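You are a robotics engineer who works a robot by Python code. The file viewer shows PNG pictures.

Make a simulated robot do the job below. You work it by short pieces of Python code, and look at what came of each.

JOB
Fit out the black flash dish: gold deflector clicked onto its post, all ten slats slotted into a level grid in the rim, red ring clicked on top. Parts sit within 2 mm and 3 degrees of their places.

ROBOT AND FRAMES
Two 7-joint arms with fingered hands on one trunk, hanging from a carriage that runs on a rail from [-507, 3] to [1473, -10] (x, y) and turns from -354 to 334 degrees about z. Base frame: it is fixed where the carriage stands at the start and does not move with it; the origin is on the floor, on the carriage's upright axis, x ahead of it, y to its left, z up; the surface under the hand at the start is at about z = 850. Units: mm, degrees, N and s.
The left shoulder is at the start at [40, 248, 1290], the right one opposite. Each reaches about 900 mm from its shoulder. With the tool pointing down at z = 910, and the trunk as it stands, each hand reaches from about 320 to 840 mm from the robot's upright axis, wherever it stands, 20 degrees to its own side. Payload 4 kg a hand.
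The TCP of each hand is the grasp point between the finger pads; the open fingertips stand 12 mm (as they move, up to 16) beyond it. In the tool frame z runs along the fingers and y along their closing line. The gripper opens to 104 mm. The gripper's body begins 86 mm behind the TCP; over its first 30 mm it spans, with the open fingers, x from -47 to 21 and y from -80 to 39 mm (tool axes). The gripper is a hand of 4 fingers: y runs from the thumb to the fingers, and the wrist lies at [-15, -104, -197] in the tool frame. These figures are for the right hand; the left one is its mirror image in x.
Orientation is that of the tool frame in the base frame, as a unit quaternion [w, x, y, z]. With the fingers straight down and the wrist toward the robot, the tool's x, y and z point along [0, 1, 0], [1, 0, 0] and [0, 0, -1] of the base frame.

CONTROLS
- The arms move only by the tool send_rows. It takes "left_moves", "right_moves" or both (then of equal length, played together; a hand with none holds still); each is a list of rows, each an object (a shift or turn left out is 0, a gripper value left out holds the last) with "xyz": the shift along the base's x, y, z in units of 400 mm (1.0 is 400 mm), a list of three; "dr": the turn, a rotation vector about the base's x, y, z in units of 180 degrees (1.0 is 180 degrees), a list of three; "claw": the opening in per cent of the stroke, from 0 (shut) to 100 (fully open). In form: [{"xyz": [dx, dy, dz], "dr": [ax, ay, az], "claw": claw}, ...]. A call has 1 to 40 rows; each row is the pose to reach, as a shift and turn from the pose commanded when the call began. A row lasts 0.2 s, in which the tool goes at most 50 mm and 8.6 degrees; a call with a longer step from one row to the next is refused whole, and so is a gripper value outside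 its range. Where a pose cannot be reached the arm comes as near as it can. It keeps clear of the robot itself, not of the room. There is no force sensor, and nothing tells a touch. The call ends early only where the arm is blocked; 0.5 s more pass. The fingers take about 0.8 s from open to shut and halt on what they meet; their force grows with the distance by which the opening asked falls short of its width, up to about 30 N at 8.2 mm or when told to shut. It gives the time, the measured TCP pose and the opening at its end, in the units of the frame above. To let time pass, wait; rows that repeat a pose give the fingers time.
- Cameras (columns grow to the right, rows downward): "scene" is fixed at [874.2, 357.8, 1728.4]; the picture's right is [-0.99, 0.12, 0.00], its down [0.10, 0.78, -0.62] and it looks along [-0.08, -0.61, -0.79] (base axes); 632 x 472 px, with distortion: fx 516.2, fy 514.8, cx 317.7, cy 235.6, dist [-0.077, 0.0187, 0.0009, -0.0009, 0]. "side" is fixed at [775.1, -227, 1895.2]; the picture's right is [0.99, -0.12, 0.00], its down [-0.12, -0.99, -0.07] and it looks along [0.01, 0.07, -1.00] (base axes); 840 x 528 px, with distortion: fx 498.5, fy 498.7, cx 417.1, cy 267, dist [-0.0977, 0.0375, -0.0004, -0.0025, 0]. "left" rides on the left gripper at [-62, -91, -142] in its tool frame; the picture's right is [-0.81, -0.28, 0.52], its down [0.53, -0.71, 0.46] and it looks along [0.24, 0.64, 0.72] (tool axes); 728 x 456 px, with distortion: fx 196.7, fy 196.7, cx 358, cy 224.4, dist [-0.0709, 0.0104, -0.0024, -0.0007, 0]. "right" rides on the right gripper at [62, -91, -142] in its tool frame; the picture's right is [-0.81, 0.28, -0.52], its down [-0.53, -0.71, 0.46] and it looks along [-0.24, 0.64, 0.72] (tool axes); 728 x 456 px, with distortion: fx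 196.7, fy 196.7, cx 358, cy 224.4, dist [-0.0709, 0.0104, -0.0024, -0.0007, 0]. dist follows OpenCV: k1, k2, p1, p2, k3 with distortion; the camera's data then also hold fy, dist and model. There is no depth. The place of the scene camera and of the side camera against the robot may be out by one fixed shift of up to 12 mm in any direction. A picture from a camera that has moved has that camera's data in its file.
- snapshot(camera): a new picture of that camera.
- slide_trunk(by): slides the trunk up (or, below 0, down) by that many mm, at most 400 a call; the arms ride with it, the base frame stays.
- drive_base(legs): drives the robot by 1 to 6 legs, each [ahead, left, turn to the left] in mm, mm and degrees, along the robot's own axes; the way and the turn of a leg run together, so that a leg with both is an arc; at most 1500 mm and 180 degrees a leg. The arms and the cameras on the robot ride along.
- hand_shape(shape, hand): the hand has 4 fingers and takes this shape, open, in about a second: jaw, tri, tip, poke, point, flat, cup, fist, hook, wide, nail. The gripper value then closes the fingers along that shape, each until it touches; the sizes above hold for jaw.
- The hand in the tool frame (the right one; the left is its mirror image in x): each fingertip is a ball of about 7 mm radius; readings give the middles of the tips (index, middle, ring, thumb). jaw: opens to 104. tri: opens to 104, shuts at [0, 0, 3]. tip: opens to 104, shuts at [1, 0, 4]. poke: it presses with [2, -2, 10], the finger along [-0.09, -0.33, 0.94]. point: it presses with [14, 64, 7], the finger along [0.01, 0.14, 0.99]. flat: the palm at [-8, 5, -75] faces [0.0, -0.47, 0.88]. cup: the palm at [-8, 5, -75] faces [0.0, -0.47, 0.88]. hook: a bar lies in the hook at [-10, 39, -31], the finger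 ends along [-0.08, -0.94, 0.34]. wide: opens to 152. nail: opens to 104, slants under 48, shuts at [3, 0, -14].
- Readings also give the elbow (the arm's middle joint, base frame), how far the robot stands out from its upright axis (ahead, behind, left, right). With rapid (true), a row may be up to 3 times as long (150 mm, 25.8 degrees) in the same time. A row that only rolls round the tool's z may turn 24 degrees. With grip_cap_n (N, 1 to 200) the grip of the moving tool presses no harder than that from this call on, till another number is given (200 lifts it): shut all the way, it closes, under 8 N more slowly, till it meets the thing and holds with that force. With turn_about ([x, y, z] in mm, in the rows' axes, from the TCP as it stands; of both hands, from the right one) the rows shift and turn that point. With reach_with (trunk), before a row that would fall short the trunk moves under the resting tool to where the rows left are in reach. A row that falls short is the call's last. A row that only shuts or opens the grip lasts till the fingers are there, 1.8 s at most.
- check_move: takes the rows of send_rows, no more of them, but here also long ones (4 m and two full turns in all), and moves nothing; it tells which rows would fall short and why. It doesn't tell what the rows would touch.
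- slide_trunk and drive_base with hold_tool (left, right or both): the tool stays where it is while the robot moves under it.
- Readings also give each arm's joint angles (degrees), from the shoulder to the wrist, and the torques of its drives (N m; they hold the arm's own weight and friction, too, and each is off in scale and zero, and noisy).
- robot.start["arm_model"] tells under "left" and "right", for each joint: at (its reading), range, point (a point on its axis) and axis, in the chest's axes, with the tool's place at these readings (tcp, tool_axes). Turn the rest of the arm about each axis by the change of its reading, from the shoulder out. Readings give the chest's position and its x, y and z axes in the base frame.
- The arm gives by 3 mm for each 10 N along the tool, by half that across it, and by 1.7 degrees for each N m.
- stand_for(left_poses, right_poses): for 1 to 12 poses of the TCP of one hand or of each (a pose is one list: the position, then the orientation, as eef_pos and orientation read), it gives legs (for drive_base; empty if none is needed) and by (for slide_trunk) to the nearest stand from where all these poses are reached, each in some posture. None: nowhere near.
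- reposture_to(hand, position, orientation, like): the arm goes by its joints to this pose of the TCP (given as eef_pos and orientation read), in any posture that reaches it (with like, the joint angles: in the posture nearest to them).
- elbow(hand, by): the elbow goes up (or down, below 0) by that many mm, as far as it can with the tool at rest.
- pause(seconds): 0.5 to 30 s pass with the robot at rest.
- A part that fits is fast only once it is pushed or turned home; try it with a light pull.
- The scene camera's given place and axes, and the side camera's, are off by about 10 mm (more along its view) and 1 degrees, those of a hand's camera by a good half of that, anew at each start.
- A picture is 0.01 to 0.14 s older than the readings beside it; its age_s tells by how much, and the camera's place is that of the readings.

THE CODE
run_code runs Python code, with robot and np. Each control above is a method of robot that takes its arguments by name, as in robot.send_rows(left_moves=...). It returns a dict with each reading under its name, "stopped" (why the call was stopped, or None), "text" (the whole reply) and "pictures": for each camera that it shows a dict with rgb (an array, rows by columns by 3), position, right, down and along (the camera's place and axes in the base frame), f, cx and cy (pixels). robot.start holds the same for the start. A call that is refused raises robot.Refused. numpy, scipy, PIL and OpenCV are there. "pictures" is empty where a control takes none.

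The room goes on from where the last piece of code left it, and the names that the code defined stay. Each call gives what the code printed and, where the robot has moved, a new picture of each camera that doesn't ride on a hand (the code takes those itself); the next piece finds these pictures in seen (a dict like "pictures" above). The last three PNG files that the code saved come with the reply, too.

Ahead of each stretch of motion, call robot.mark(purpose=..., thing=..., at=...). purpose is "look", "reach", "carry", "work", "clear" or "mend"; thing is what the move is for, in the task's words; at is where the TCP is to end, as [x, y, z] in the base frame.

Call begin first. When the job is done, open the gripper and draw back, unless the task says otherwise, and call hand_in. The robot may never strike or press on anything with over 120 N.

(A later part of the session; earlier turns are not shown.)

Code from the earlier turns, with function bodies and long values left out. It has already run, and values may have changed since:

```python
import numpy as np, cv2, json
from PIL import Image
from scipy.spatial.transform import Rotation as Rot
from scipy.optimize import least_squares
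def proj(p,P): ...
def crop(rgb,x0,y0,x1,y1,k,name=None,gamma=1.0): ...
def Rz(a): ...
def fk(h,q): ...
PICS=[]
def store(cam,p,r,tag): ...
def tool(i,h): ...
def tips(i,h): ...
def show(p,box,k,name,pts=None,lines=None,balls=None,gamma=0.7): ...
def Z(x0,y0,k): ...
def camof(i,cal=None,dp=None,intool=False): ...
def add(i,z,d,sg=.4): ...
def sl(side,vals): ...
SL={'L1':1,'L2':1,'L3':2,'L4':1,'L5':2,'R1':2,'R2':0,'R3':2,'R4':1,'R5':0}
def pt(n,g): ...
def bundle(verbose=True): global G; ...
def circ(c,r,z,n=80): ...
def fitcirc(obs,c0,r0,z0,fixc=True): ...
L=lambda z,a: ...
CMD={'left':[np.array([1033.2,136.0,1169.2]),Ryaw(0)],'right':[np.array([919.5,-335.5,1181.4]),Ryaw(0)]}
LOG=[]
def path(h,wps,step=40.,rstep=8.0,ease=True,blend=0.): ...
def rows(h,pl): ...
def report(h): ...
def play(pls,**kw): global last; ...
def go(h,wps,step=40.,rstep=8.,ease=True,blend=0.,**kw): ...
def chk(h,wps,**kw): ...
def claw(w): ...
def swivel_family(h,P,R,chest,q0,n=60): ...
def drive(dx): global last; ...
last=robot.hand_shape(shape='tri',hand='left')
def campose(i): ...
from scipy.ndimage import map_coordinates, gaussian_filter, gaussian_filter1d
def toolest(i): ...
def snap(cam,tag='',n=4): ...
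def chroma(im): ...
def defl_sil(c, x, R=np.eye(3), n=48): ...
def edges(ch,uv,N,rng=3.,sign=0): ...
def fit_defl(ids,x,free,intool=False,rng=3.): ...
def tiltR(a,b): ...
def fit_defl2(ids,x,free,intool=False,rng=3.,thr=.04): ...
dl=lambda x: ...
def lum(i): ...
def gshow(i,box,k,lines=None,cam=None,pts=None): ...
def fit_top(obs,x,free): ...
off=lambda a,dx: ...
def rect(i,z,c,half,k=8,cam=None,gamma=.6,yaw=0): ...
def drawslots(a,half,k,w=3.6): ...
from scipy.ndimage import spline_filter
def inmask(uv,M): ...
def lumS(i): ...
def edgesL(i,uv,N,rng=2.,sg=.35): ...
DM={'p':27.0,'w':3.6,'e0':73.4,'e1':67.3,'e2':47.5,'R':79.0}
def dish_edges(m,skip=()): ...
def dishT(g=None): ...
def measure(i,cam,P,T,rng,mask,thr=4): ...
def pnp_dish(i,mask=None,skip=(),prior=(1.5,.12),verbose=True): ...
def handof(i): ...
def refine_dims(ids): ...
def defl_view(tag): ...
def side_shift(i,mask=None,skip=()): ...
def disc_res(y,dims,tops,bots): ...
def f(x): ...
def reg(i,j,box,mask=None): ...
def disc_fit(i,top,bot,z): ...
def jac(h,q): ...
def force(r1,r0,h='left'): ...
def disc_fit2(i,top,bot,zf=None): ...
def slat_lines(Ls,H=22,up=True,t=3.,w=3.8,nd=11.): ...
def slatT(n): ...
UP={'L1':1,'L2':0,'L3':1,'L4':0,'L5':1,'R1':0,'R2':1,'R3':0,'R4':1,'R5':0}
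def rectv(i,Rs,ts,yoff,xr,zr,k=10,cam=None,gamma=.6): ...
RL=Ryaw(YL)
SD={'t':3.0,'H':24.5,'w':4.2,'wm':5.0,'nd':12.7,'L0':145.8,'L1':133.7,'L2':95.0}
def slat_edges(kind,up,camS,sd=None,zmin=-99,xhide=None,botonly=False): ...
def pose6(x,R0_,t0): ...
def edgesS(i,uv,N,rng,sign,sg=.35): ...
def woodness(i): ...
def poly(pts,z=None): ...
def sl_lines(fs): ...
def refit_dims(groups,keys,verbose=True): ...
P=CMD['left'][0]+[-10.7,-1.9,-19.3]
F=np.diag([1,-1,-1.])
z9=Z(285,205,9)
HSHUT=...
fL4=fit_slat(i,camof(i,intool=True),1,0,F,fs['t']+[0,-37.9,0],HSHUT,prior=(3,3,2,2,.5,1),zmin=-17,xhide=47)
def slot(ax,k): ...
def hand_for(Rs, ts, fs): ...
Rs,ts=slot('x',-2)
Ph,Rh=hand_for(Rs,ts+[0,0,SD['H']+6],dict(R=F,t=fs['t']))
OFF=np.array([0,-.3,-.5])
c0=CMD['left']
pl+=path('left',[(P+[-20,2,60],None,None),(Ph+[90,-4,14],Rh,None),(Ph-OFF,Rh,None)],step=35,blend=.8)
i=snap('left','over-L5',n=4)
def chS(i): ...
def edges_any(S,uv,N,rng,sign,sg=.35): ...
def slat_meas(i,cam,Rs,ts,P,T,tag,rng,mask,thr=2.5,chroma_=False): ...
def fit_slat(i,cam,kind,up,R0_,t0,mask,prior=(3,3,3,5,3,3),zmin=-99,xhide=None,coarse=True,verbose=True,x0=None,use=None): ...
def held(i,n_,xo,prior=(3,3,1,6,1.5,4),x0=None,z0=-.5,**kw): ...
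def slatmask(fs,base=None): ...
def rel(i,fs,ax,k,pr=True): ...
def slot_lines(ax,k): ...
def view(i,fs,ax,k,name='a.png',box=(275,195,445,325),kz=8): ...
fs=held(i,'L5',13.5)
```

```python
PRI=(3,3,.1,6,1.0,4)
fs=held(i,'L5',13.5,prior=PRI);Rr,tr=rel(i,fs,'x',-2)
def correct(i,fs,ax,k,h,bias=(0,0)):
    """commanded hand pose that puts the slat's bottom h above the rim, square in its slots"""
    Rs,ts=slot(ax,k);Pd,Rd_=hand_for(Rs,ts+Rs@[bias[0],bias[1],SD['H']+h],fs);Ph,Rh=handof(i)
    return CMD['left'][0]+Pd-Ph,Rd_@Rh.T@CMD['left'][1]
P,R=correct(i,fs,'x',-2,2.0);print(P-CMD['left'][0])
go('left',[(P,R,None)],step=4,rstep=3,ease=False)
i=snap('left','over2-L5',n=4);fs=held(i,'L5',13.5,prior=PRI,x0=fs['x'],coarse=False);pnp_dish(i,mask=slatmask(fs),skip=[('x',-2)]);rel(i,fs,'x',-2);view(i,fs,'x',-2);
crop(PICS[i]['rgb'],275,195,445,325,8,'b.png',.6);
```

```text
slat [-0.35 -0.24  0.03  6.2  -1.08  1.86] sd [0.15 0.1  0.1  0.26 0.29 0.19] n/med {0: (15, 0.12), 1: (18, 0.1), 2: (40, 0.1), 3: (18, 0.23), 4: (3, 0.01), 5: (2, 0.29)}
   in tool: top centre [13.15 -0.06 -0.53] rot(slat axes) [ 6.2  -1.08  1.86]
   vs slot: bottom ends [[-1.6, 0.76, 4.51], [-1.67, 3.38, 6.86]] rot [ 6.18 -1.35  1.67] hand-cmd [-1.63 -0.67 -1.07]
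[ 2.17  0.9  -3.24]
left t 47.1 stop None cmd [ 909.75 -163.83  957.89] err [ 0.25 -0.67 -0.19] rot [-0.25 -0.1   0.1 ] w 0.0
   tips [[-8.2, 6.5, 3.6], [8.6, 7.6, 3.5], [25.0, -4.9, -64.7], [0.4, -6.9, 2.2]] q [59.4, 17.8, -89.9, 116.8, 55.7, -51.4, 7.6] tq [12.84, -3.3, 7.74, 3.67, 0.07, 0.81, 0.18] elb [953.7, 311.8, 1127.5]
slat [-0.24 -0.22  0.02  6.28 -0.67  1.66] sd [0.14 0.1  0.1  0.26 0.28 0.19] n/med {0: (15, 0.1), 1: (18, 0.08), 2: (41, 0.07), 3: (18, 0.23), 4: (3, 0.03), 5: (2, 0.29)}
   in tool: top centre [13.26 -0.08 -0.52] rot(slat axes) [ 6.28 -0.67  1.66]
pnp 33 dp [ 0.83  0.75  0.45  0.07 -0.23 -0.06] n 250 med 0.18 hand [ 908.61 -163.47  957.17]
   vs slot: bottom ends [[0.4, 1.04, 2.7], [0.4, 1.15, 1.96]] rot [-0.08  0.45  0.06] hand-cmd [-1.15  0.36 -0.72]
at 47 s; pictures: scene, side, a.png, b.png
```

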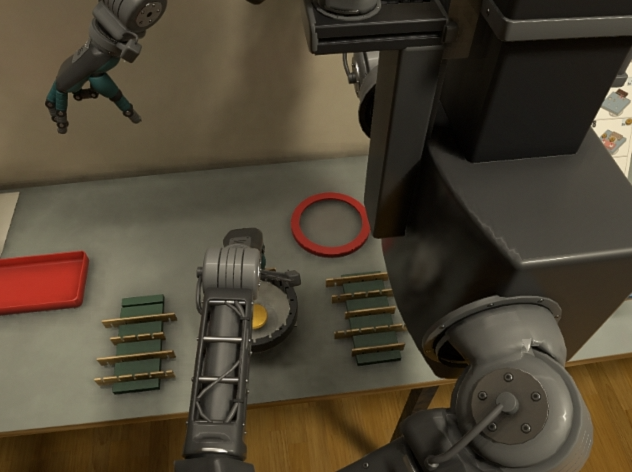

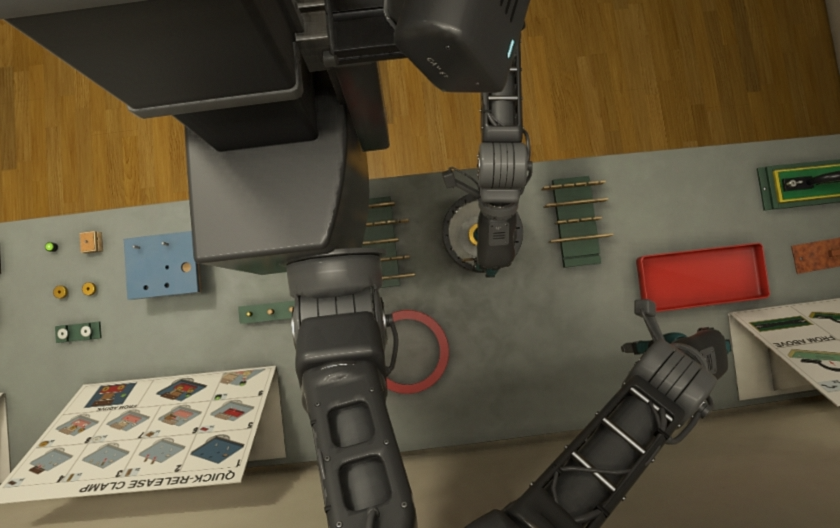

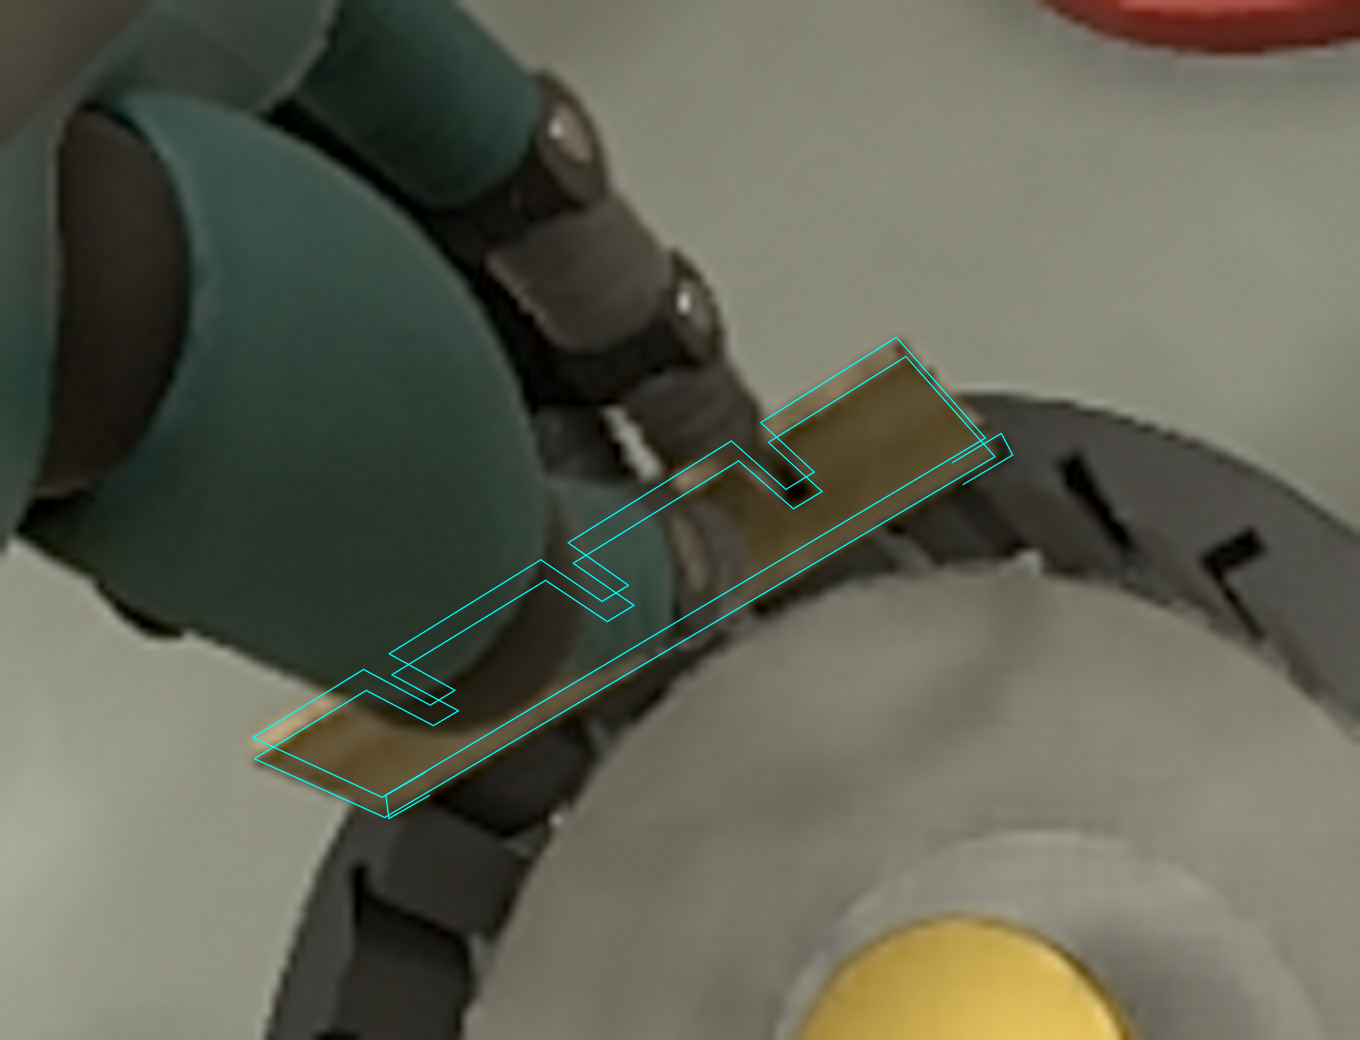

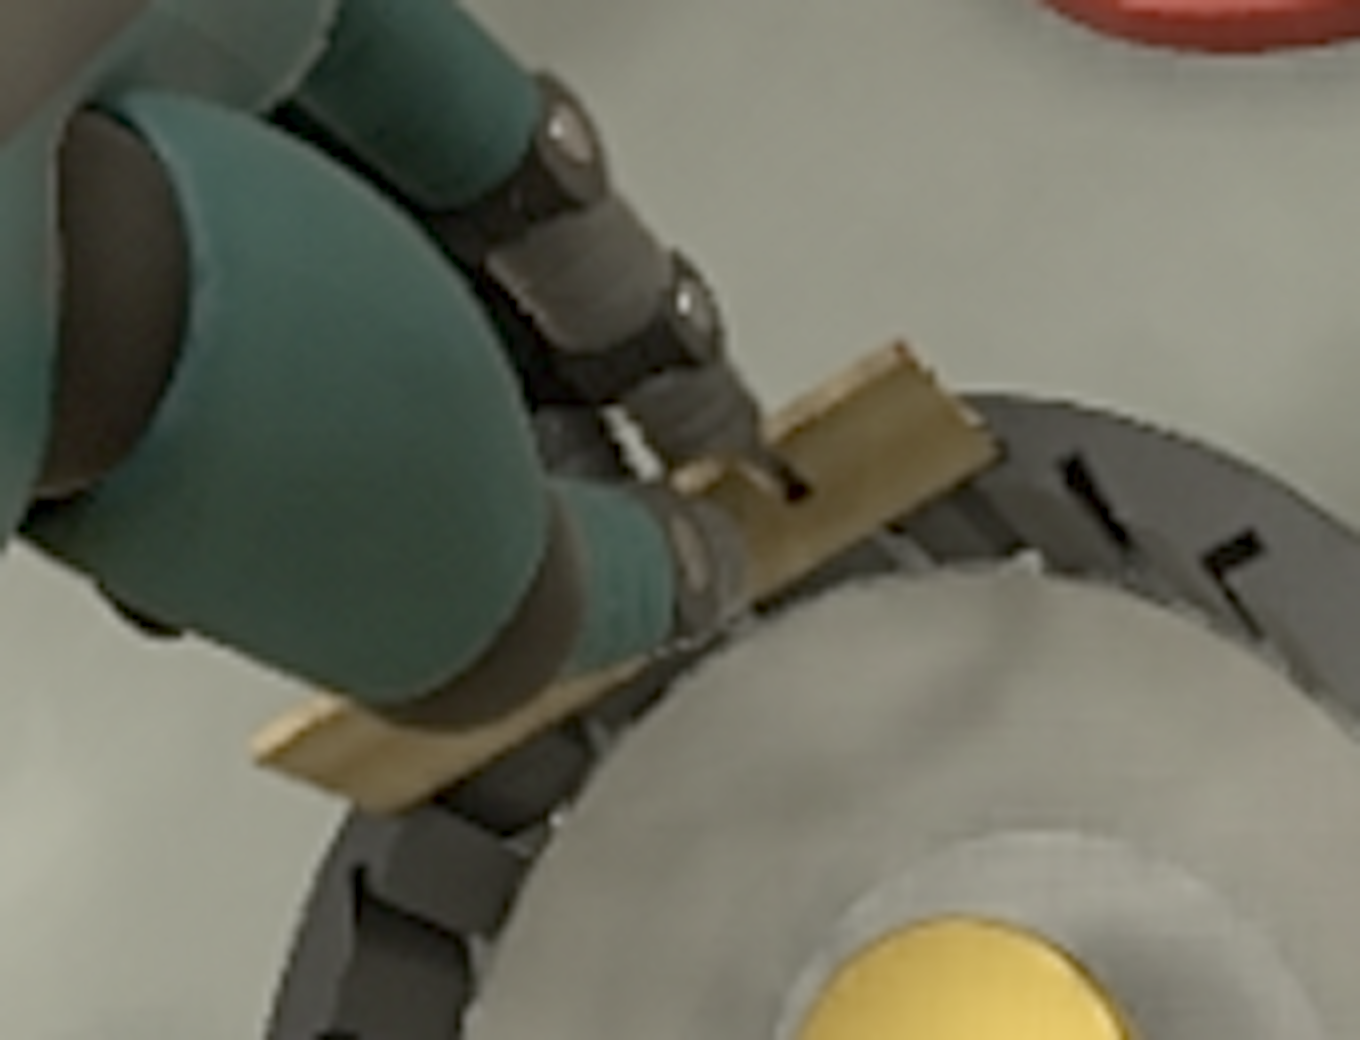

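```python
SD['L2']=94.8;PRI=(3,3,.15,6,.3,4)
fs=held(i,'L5',13.5,prior=PRI,x0=fs['x'],coarse=False);rel(i,fs,'x',-2)
P,R=correct(i,fs,'x',-2,1.5);print(P-CMD['left'][0]);free=last
robot.mark(purpose='work',thing='short slat, notches up',at=[float(v) for v in P-[0,0,12]])
play({'left':[(P,R,None),(P-[0,0,1.5],R,None),(P-[0,0,3],R,None),(P-[0,0,4.5],R,None)]});print('force',force(last,free))
i=snap('left','in-L5',n=4);fs=held(i,'L5',13.5,prior=PRI,x0=fs['x'],coarse=False);pnp_dish(i,mask=slatmask(fs),skip=[('x',-2)]);rel(i,fs,'x',-2)
crop(PICS[i]['rgb'],275,195,445,325,8,'b.png',.6);
```

```text
slat [-0.09 -0.21  0.03  6.27 -0.04  1.23] sd [0.12 0.12 0.15 0.26 0.2  0.14] n/med {0: (15, 0.11), 1: (17, 0.07), 2: (41, 0.08), 3: (18, 0.22), 4: (3, 0.1), 5: (2, 0.05)}
   in tool: top centre [13.41 -0.09 -0.53] rot(slat axes) [ 6.27 -0.04  1.23]
   vs slot: bottom ends [[0.29, 1.43, 3.21], [0.27, 0.77, 1.46]] rot [-0.08  1.06 -0.4 ] hand-cmd [-1.15  0.36 -0.72]
[-0.74 -1.22 -1.08]
left t 48.3 stop None cmd [ 909.01 -165.05  952.31] err [-0.81 -2.75  1.29] rot [ 0.   -0.06 -0.01] w 1.3
   tips [[-8.2, 5.7, 4.1], [8.1, 6.3, 4.2], [25.4, -4.3, -64.7], [1.3, -6.7, 1.6]] q [59.0, 17.1, -90.4, 116.9, 53.2, -52.0, 9.0] tq [11.44, -2.18, 5.3, 2.26, -0.16, 0.32, 0.11] elb [955.9, 308.6, 1124.0]
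force [ 0.5  -1.84 -6.57]
slat [-0.   -1.38  0.11 10.09 -0.37 -1.14] sd [0.13 0.16 0.2  0.31 0.26 0.18] n/med {0: (12, 0.17), 1: (15, 0.13), 2: (36, 0.09), 3: (18, 0.18), 4: (3, 0.83), 5: (2, 0.12)}
   in tool: top centre [13.5   1.08 -0.61] rot(slat axes) [10.09 -0.37 -1.14]
pnp 34 dp [ 0.37  0.5   0.81  0.02 -0.2   0.01] n 244 med 0.17 hand [ 907.87 -165.78  954.2 ]
   vs slot: bottom ends [[0.35, 1.39, -0.44], [0.27, -2.43, 0.16]] rot [ 4.06 -0.45 -2.3 ] hand-cmd [-1.14 -0.73  1.88]
at 48 s; pictures: scene, side, b.png
```

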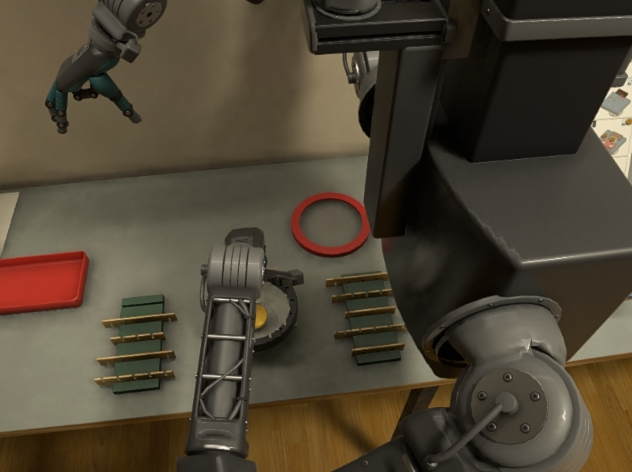

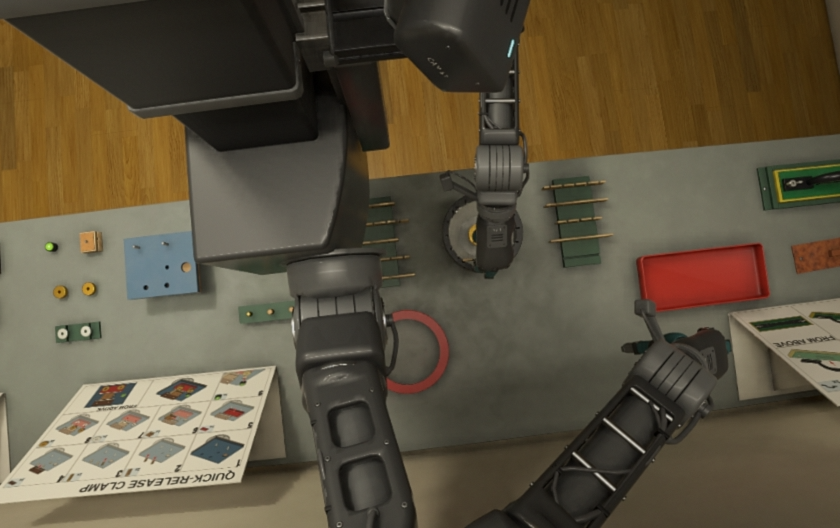

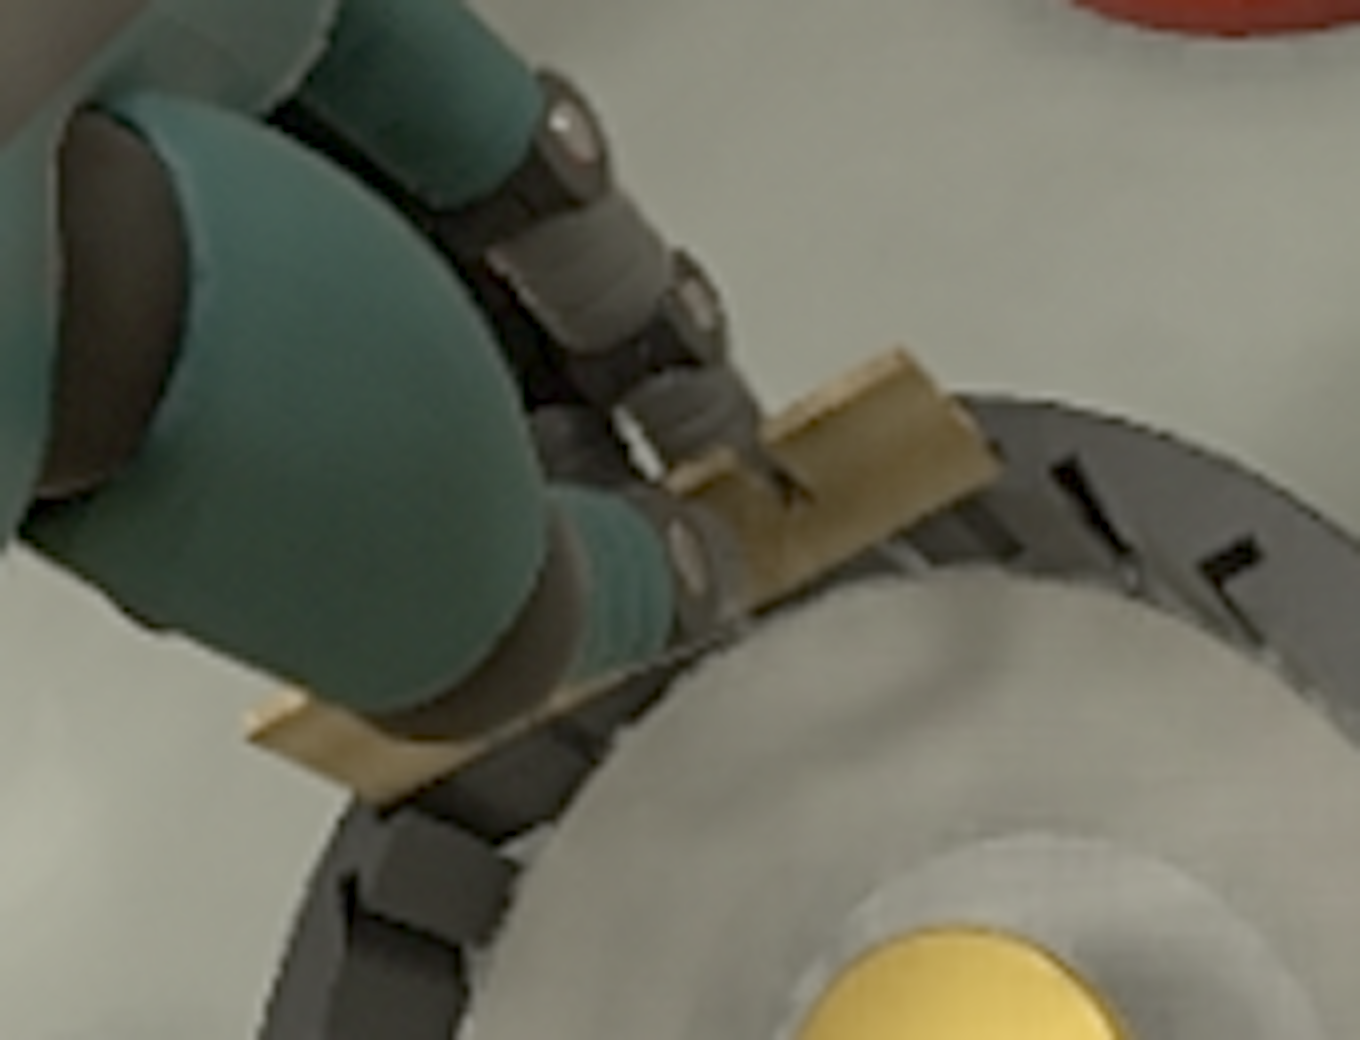

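```python
robot.mark(purpose='mend',thing='short slat, notches up',at=[float(v) for v in CMD['left'][0]+[0,0,5]])
P,R=CMD['left']
play({'left':[(P+[0,0,2.5],R,0),(P+[0,0,5],R,0),(P+[0,0,5],R,0)]},grip_cap_n=20)
def look(n_,xo,ax,k,fs,tag='',z0=-.5,coarse=False,n=4,pri=None):
    i=snap('left',tag,n=n);fs=held(i,n_,xo,prior=pri or PRI,x0=None if fs is None else fs['x'],coarse=coarse,z0=z0);pnp_dish(i,mask=slatmask(fs),skip=[(ax,k)]);rel(i,fs,ax,k);return i,fs
i,fs=look('L5',13.5,'x',-2,fs,coarse=True);view(i,fs,'x',-2);
```

```text
left t 49.1 stop None cmd [ 909.01 -165.05  957.31] err [ 0.39 -0.75 -0.81] rot [ 0.12 -0.06 -0.01] w 0.8
   tips [[-8.8, 5.8, 2.3], [10.8, 6.6, 3.6], [25.4, -4.3, -64.7], [1.5, -5.5, 2.1]] q [59.3, 17.2, -90.1, 117.0, 53.7, -52.3, 8.9] tq [13.22, -2.71, 7.81, 4.21, 0.06, 0.89, 0.15] elb [954.1, 310.1, 1125.5]
slat [ 0.36 -1.26  0.16  9.22 -0.51 -0.47] sd [0.16 0.19 0.25 0.3  0.31 0.21] n/med {0: (12, 0.17), 1: (16, 0.11), 2: (37, 0.08), 3: (18, 0.31), 4: (3, 0.43), 5: (1, 0.08)}
   in tool: top centre [13.86  0.96 -0.66] rot(slat axes) [ 9.22 -0.51 -0.47]
pnp 35 dp [-0.32  1.17  1.18  0.02 -0.08 -0.03] n 249 med 0.16 hand [ 908.64 -164.79  956.74]
   vs slot: bottom ends [[1.43, 1.64, 2.08], [1.39, -1.05, 2.69]] rot [ 3.34 -0.41 -1.61] hand-cmd [-0.38  0.26 -0.57]
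at 49 s; pictures: scene, side, a.png
```

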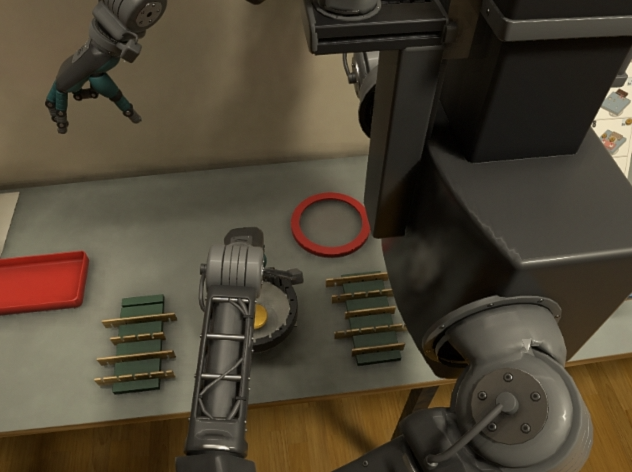

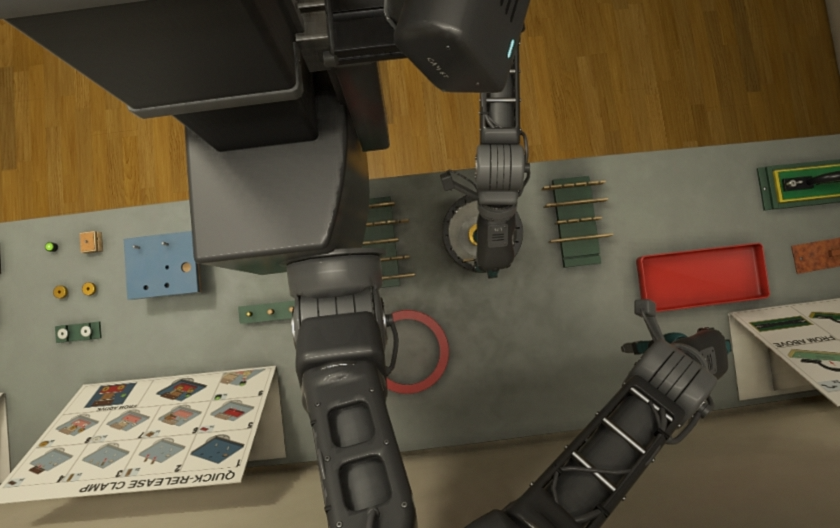

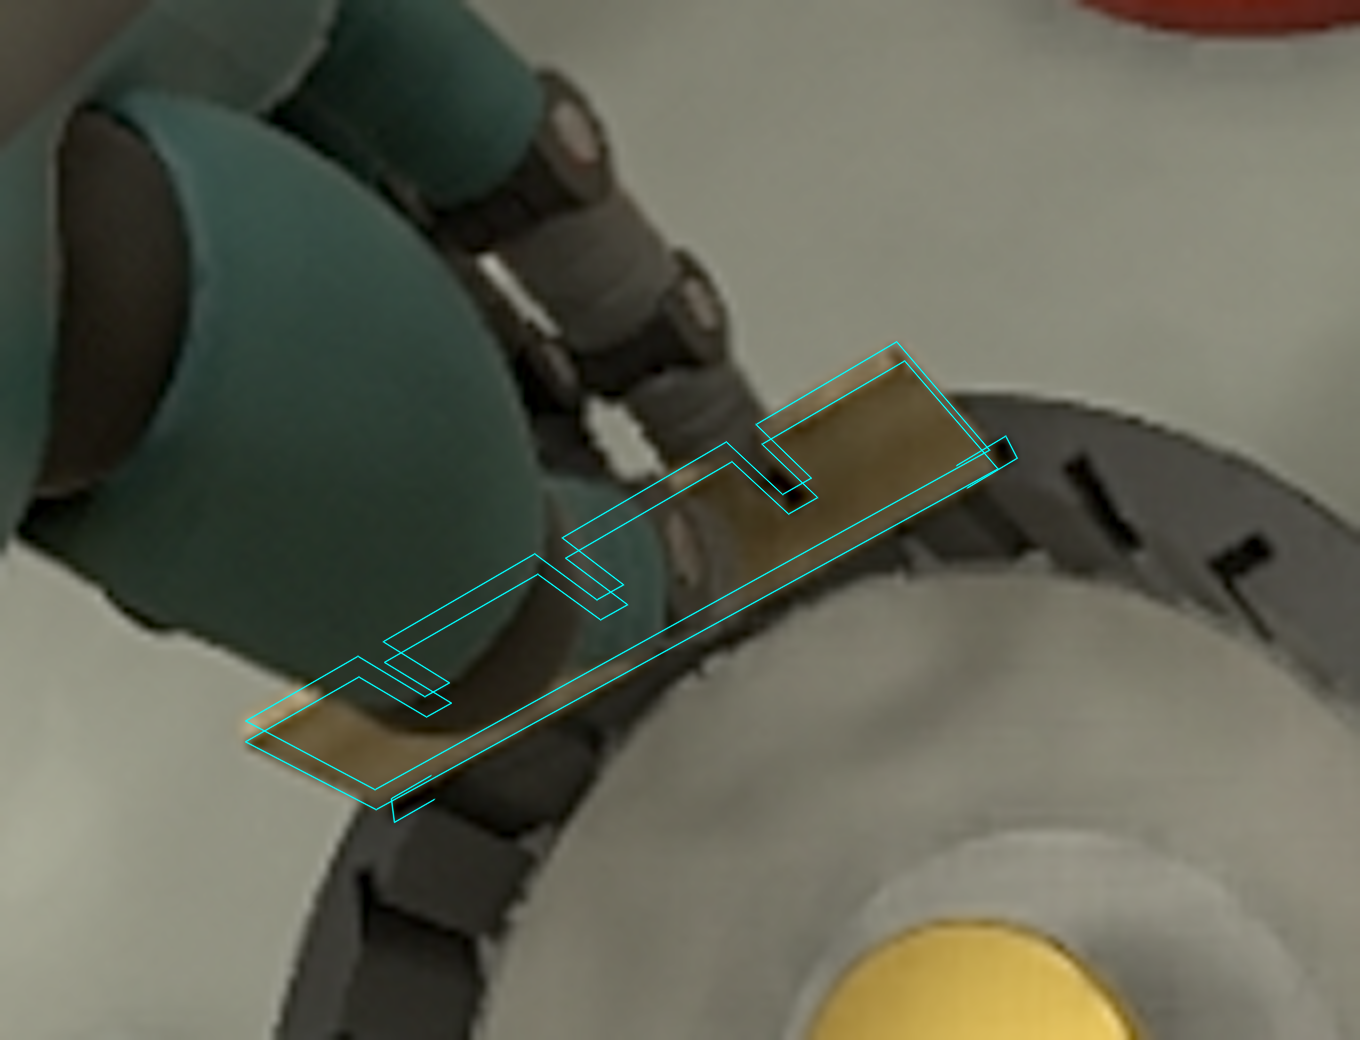

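```python
P,R=correct(i,fs,'x',-2,1.2);print(P-CMD['left'][0])
go('left',[(P,R,None)],step=4,rstep=3,ease=False)
i,fs=look('L5',13.5,'x',-2,fs)
def endzoom(i,fs,ax,k,name='a.png',kz=16,hw=20):
    Ph,Rh=handof(i);c=camof(i);Rs,ts=slot(ax,k);e=DM['e%d'%abs(k)];o=[];o2=[]
    for s_ in(1,-1):
        u=proj(c,Rs@[s_*(e-5),0,4]+ts).round().astype(int);box=(u[0]-hw,u[1]-hw+4,u[0]+hw,u[1]+hw-4)
        o.append(show(c,box,kz,None,lines=[l@Rh.T+Ph for l in sl_lines(fs)]+slot_lines(ax,k),gamma=.55));o2.append(show(c,box,kz,None,gamma=.55))
    Image.fromarray(np.vstack([np.hstack(o),np.hstack(o2)])).save(name)
endzoom(i,fs,'x',-2)
```

```text
[-1.24  0.7  -1.1 ]
left t 49.8 stop None cmd [ 907.77 -164.35  956.22] err [-1.47 -0.95 -1.82] rot [ 0.03 -0.03 -0.27] w 0.7
   tips [[-8.8, 5.8, 2.3], [10.8, 6.6, 3.6], [25.4, -4.3, -64.7], [1.5, -5.5, 2.1]] q [57.0, 19.4, -89.8, 118.5, 50.9, -49.1, 9.8] tq [12.57, -2.52, 7.36, 4.28, -0.11, 0.98, 0.11] elb [946.9, 323.7, 1118.5]
slat [ 0.25 -1.38  0.01  9.23  0.09 -1.43] sd [0.14 0.13 0.15 0.3  0.21 0.15] n/med {0: (12, 0.12), 1: (15, 0.06), 2: (32, 0.06), 3: (18, 0.23), 4: (3, 0.86), 5: (2, 0.06)}
   in tool: top centre [13.75  1.08 -0.51] rot(slat axes) [ 9.23  0.09 -1.43]
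pnp 36 dp [-0.46  0.26  0.15  0.21 -0.05  0.01] n 241 med 0.18 hand [ 906.58 -164.09  956.08]
   vs slot: bottom ends [[-1.09, 0.84, 1.86], [-1.12, -1.36, 1.23]] rot [-0.08  0.38 -1.33] hand-cmd [-1.2   0.25 -0.14]
at 50 s; pictures: scene, side, a.png
```

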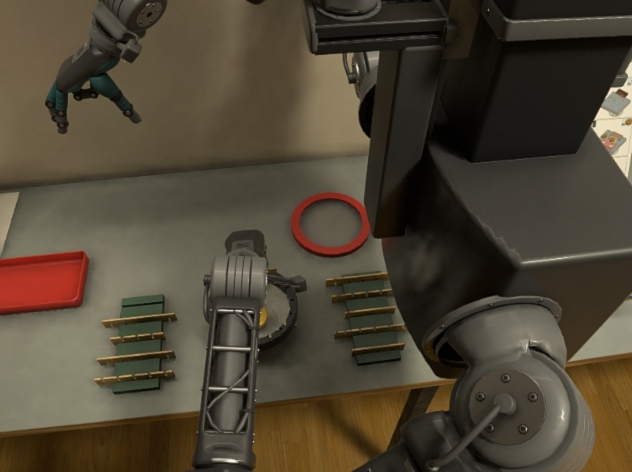

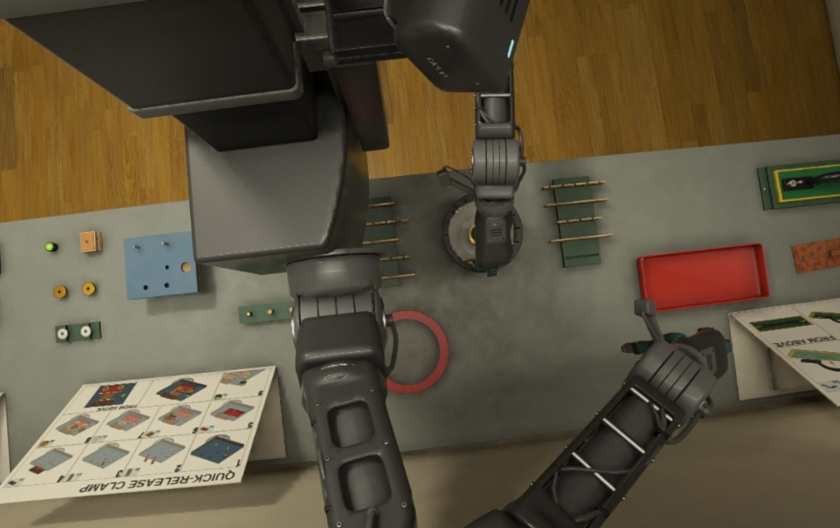

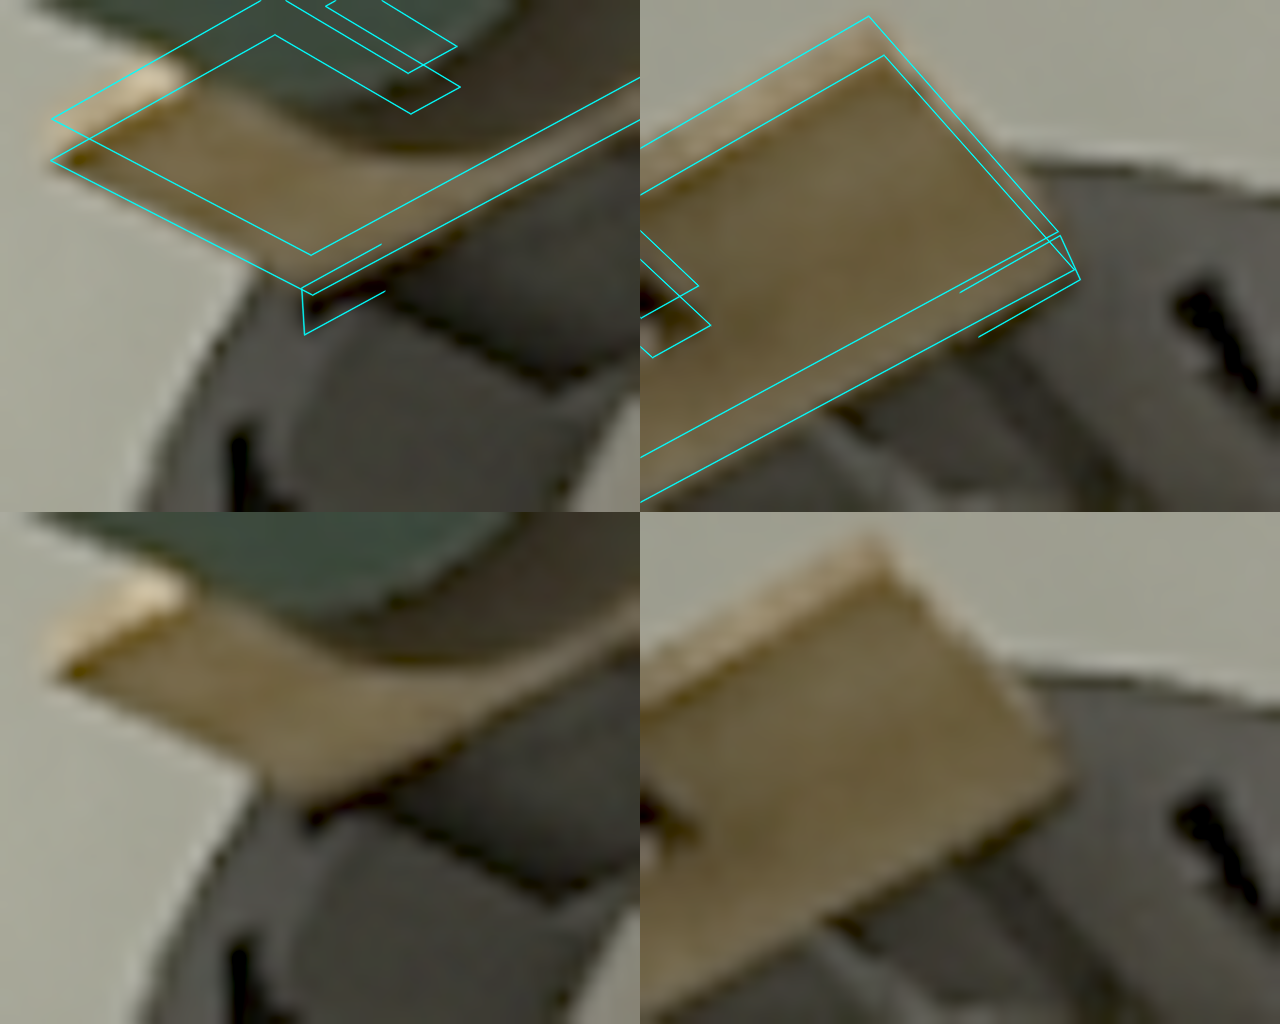

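```python
P,R=correct(i,fs,'x',-2,0.9);print(P-CMD['left'][0])
go('left',[(P,R,None)],step=4,rstep=3,ease=False)
i,fs=look('L5',13.5,'x',-2,fs)
endzoom(i,fs,'x',-2)
```

```text
[ 0.93 -0.09 -0.73]
left t 50.4 stop None cmd [ 908.71 -164.44  955.48] err [-0.71 -1.76 -0.08] rot [-0.16 -0.21  0.06] w 0.7
   tips [[-8.8, 5.8, 2.3], [10.8, 6.6, 3.6], [25.4, -4.3, -64.7], [1.5, -5.5, 2.1]] q [56.4, 19.3, -89.6, 118.9, 48.2, -49.9, 12.0] tq [12.43, -3.37, 7.36, 4.72, -0.16, 0.79, 0.2] elb [946.0, 322.8, 1114.6]
slat [-0.02 -1.37  0.02  9.33  0.08 -1.38] sd [0.13 0.13 0.15 0.29 0.22 0.16] n/med {0: (12, 0.11), 1: (15, 0.1), 2: (34, 0.06), 3: (18, 0.3), 4: (3, 0.82), 5: (2, 0.21)}
   in tool: top centre [13.48  1.07 -0.52] rot(slat axes) [ 9.33  0.08 -1.38]
pnp 37 dp [-0.2   0.98  0.42  0.12 -0.03 -0.1 ] n 237 med 0.18 hand [ 907.8  -165.33  955.94]
   vs slot: bottom ends [[0.08, -1.31, 1.44], [0.08, -0.95, 1.63]] rot [-0.04 -0.11  0.22] hand-cmd [-0.91 -0.9   0.45]
at 50 s; pictures: scene, side, a.png
```

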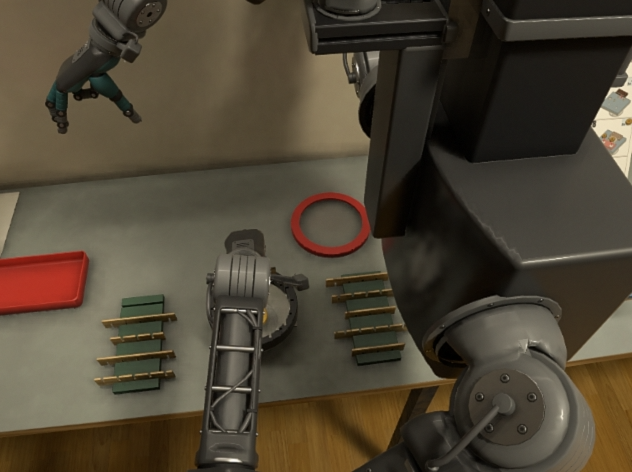

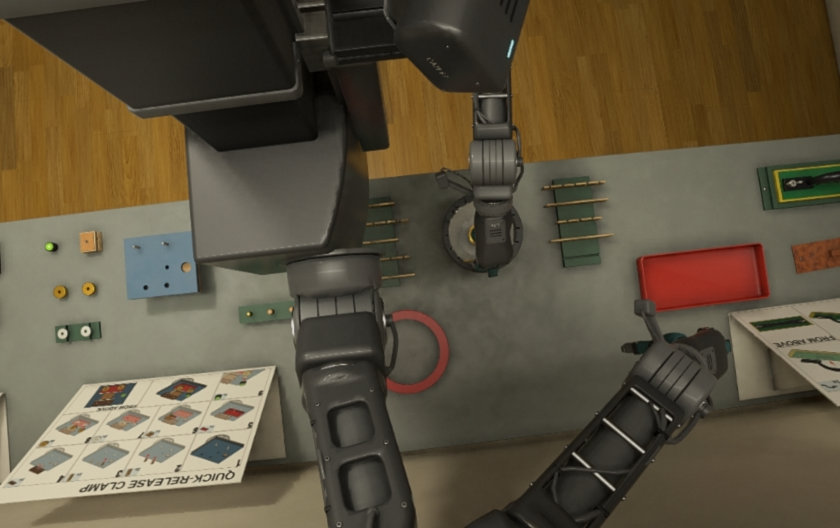

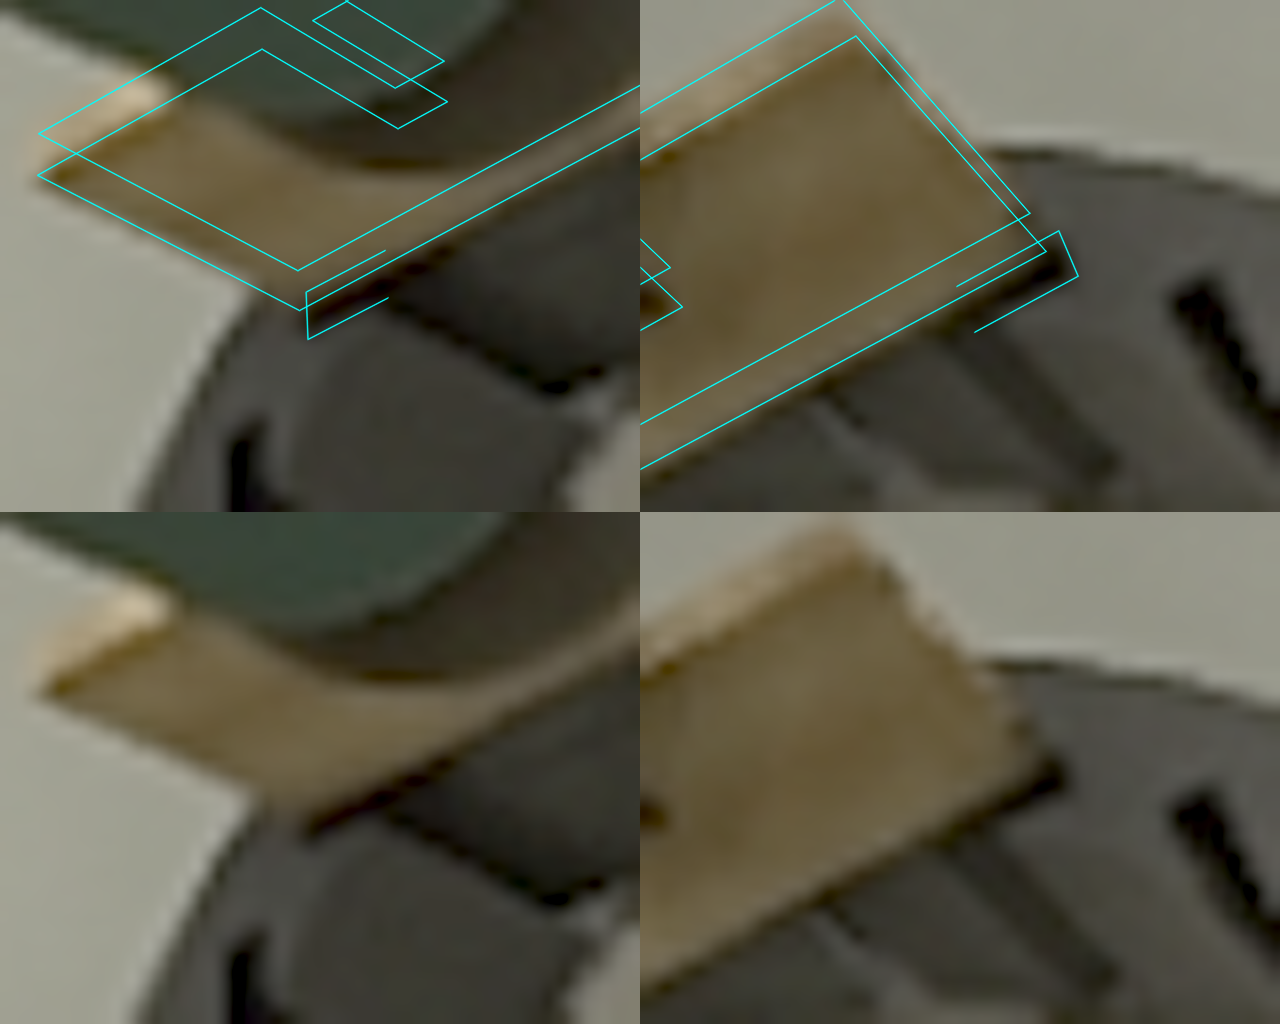

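```python
for i_ in [13,16,17,18,23,24,28,32,33,34,35,36,37]:
    r=PICS[i_]['read'];ent=[l for l in LOG if l[3]['clock']==r['clock']][0];Ph,Rh=handof(i_)
    p_,r_,_=fk('left',r['left_joint angles']);Pf=Rz(0.11)@p_+[639.5,-4.6,1289.8]
    print(i_,'pnp-cmd',Ph-ent[1],'fk-cmd',Pf-ent[1],'rot fk',np.degrees(Rot.from_matrix(Rz(.11)@r_@ent[2].T).as_rotvec()),'rot pnp',np.degrees(Rot.from_matrix(Rh@ent[2].T).as_rotvec()),r['chest position'],r['chest axes'][0],r['chest axes'][2])
print((jac('left',last['left_joint angles'])[:,:3]*1000*np.pi/180).round(1))
```

```text
13 pnp-cmd [-0.44  0.29 -1.55] fk-cmd [ 0.08  0.59 -2.63] rot fk [-0.29 -0.09  0.2 ] rot pnp [-0.26 -0.07 -0.03] [639.7, -5.3, 1289.8] [1.0, -0.0019, -0.0001] [0.0001, 0.0, 1.0]
16 pnp-cmd [ 0.06 -0.55 -1.53] fk-cmd [ 0.33 -0.68 -2.43] rot fk [-0.2   0.17  0.09] rot pnp [-0.33  0.05 -0.24] [639.7, -5.3, 1289.8] [1.0, -0.0019, -0.0001] [0.0001, 0.0001, 1.0]
17 pnp-cmd [ 1.49  0.2  -1.14] fk-cmd [ 0.86 -0.02 -1.39] rot fk [-0.16  0.14 -0.12] rot pnp [-0.16 -0.14 -0.37] [640.0, -3.7, 1288.1] [1.0, -0.0019, 0.0] [0.0, -0.0001, 1.0]
18 pnp-cmd [ 0.21  0.45 -0.04] fk-cmd [ 0.8   0.86 -0.84] rot fk [0.23 0.13 0.1 ] rot pnp [ 0.13 -0.01 -0.14] [640.0, -3.7, 1288.1] [1.0, -0.0019, 0.0] [0.0, 0.0, 1.0]
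23 pnp-cmd [-0.04 -0.66 -0.06] fk-cmd [-0.33 -0.4  -0.38] rot fk [-0.08  0.06 -0.  ] rot pnp [-0.04 -0.04 -0.15] [640.0, -3.8, 1287.8] [1.0, -0.0019, 0.0] [0.0, 0.0, 1.0]
24 pnp-cmd [ 0.06 -0.74  0.2 ] fk-cmd [ 0.12 -0.59 -0.12] rot fk [-0.04  0.07  0.05] rot pnp [ 0.01 -0.06 -0.16] [640.0, -3.8, 1287.8] [1.0, -0.0019, 0.0] [0.0, 0.0, 1.0]
28 pnp-cmd [ 0.98 -0.48  0.34] fk-cmd [ 1.18 -0.72 -0.18] rot fk [-0.09 -0.17  0.06] rot pnp [ 0.   -0.19 -0.14] [639.9, -3.8, 1290.4] [1.0, -0.0019, 0.0002] [-0.0002, 0.0001, 1.0]
32 pnp-cmd [-1.63 -0.67 -1.07] fk-cmd [-0.65 -0.38 -1.35] rot fk [ 0.06 -0.    0.04] rot pnp [-0.02 -0.26 -0.2 ] [639.3, -3.9, 1291.2] [1.0, -0.0019, 0.0] [0.0, 0.0, 1.0]
33 pnp-cmd [-1.15  0.36 -0.72] fk-cmd [ 0.33  0.82 -1.07] rot fk [-0.19 -0.07  0.37] rot pnp [-0.19 -0.22  0.12] [639.3, -3.9, 1291.2] [1.0, -0.0019, 0.0] [0.0, 0.0, 1.0]
34 pnp-cmd [-1.14 -0.73  1.88] fk-cmd [-0.98 -0.7   1.19] rot fk [ 0.   -0.05  0.31] rot pnp [ 0.05 -0.18  0.16] [639.4, -3.9, 1291.3] [1.0, -0.0019, 0.0001] [-0.0001, 0.0001, 1.0]
35 pnp-cmd [-0.38  0.26 -0.57] fk-cmd [ 0.82  0.23 -1.11] rot fk [ 0.12 -0.05  0.38] rot pnp [ 0.21 -0.05  0.17] [639.4, -3.8, 1291.1] [1.0, -0.0019, 0.0001] [-0.0001, 0.0, 1.0]
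36 pnp-cmd [-1.2   0.25 -0.14] fk-cmd [-0.47  0.21 -1.28] rot fk [0.06 0.01 0.05] rot pnp [ 0.13 -0.17 -0.14] [639.2, -3.9, 1291.2] [1.0, -0.0019, -0.0001] [0.0001, 0.0, 1.0]
37 pnp-cmd [-0.91 -0.9   0.45] fk-cmd [ 0.83 -0.44 -0.58] rot fk [-0.02 -0.25  0.28] rot pnp [-0.01 -0.27  0.02] [639.2, -3.9, 1291.2] [1.0, -0.0019, -0.0001] [0.0001, 0.0001, 1.0]
[[ 5.8 -0.   4. ]
 [ 5.9  6.6 -4. ]
 [ 5.7 -2.5  6.9]
 [-7.1 -1.   4.7]
 [-3.3  0.4 -0.1]
 [-0.7 -3.   2.3]
 [-0.6 -0.2  0.2]]
at 50 s; pictures: none, as the robot has not moved
```

```python
P=CMD['left'][0]+[0,1.0,0];R=CMD['left'][1]
play({'left':[(P-[0,.5,0],R,None),(P,R,None),(P-[0,0,.4],R,None),(P-[0,0,.8],R,None)]});free=last
i,fs=look('L5',13.5,'x',-2,fs)
```

```text
left t 51.5 stop None cmd [ 908.71 -163.44  954.68] err [-0.71 -0.86 -0.58] rot [-0.16 -0.21  0.06] w 0.6
   tips [[-8.4, 5.9, 2.6], [9.3, 5.9, 3.8], [25.4, -4.3, -64.7], [1.5, -5.5, 2.1]] q [56.3, 19.6, -89.7, 119.1, 48.2, -49.7, 11.8] tq [12.74, -2.66, 7.45, 4.64, 0.01, 0.96, 0.16] elb [942.9, 325.5, 1113.5]
slat [ 0.18 -1.29  0.05  9.07  0.03 -1.01] sd [0.13 0.14 0.16 0.31 0.21 0.15] n/med {0: (13, 0.11), 1: (15, 0.13), 2: (35, 0.08), 3: (18, 0.19), 4: (3, 0.8), 5: (2, 0.16)}
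   in tool: top centre [13.68  0.99 -0.55] rot(slat axes) [ 9.07  0.03 -1.01]
pnp 38 dp [-0.32  0.2   0.9   0.12 -0.12 -0.06] n 243 med 0.16 hand [ 908.31 -163.08  954.98]
   vs slot: bottom ends [[0.78, 0.62, 0.49], [0.77, 1.56, 0.67]] rot [-0.33 -0.11  0.57] hand-cmd [-0.39  0.35  0.3 ]
at 51 s; pictures: scene, side
```

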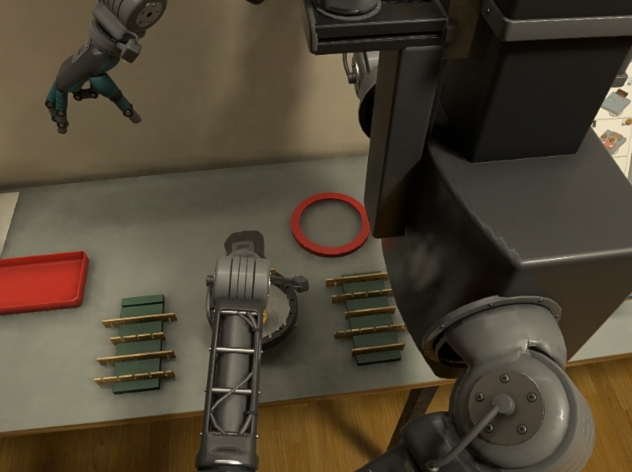

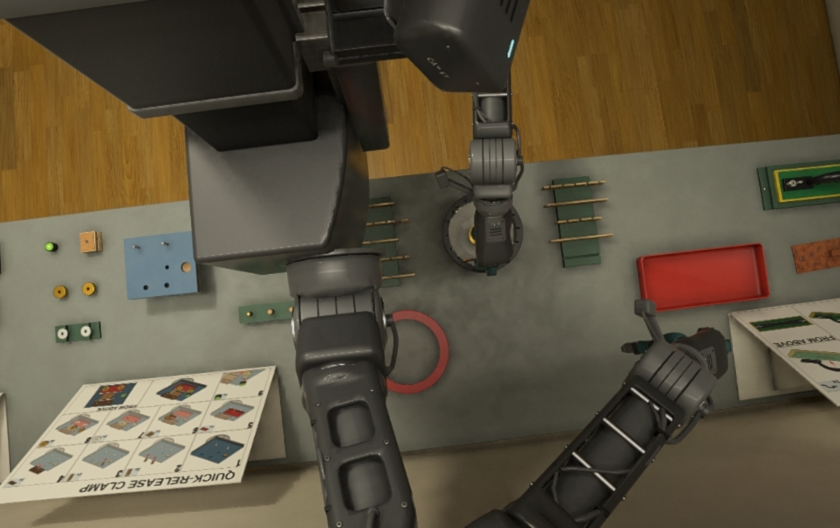

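```python
P,R=correct(i,fs,'x',-2,0.6,bias=(0.1,0));print(P-CMD['left'][0])
play({'left':[(P+[0,-1,.8],R,None),(P+[0,-.5,.4],R,None),(P,R,None)]});free=last
i,fs=look('L5',13.5,'x',-2,fs)
```

```text
[-0.63 -1.09  0.05]
left t 52.2 stop None cmd [ 908.08 -164.53  954.73] err [ 0.42 -0.57 -0.73] rot [0.08 0.21 0.01] w 0.6
   tips [[-8.4, 5.9, 2.6], [9.3, 5.9, 3.8], [25.4, -4.3, -64.7], [1.5, -5.5, 2.1]] q [56.8, 19.1, -89.7, 118.5, 49.7, -50.0, 11.2] tq [12.58, -2.47, 7.57, 4.53, -0.08, 0.97, 0.15] elb [945.9, 321.4, 1117.6]
slat [ 0.68 -1.36 -0.    9.36  0.06 -0.77] sd [0.13 0.12 0.14 0.28 0.21 0.15] n/med {0: (13, 0.06), 1: (16, 0.07), 2: (37, 0.11), 3: (18, 0.13), 4: (3, 0.21)}
   in tool: top centre [14.18  1.06 -0.5 ] rot(slat axes) [ 9.36  0.06 -0.77]
pnp 39 dp [-0.32  0.42  0.71  0.11 -0.18 -0.01] n 241 med 0.17 hand [ 907.63 -164.18  954.89]
   vs slot: bottom ends [[0.39, -0.08, 0.66], [0.39, 0.44, 0.02]] rot [0.57 0.39 0.31] hand-cmd [-0.44  0.34  0.16]
at 52 s; pictures: scene, side
```

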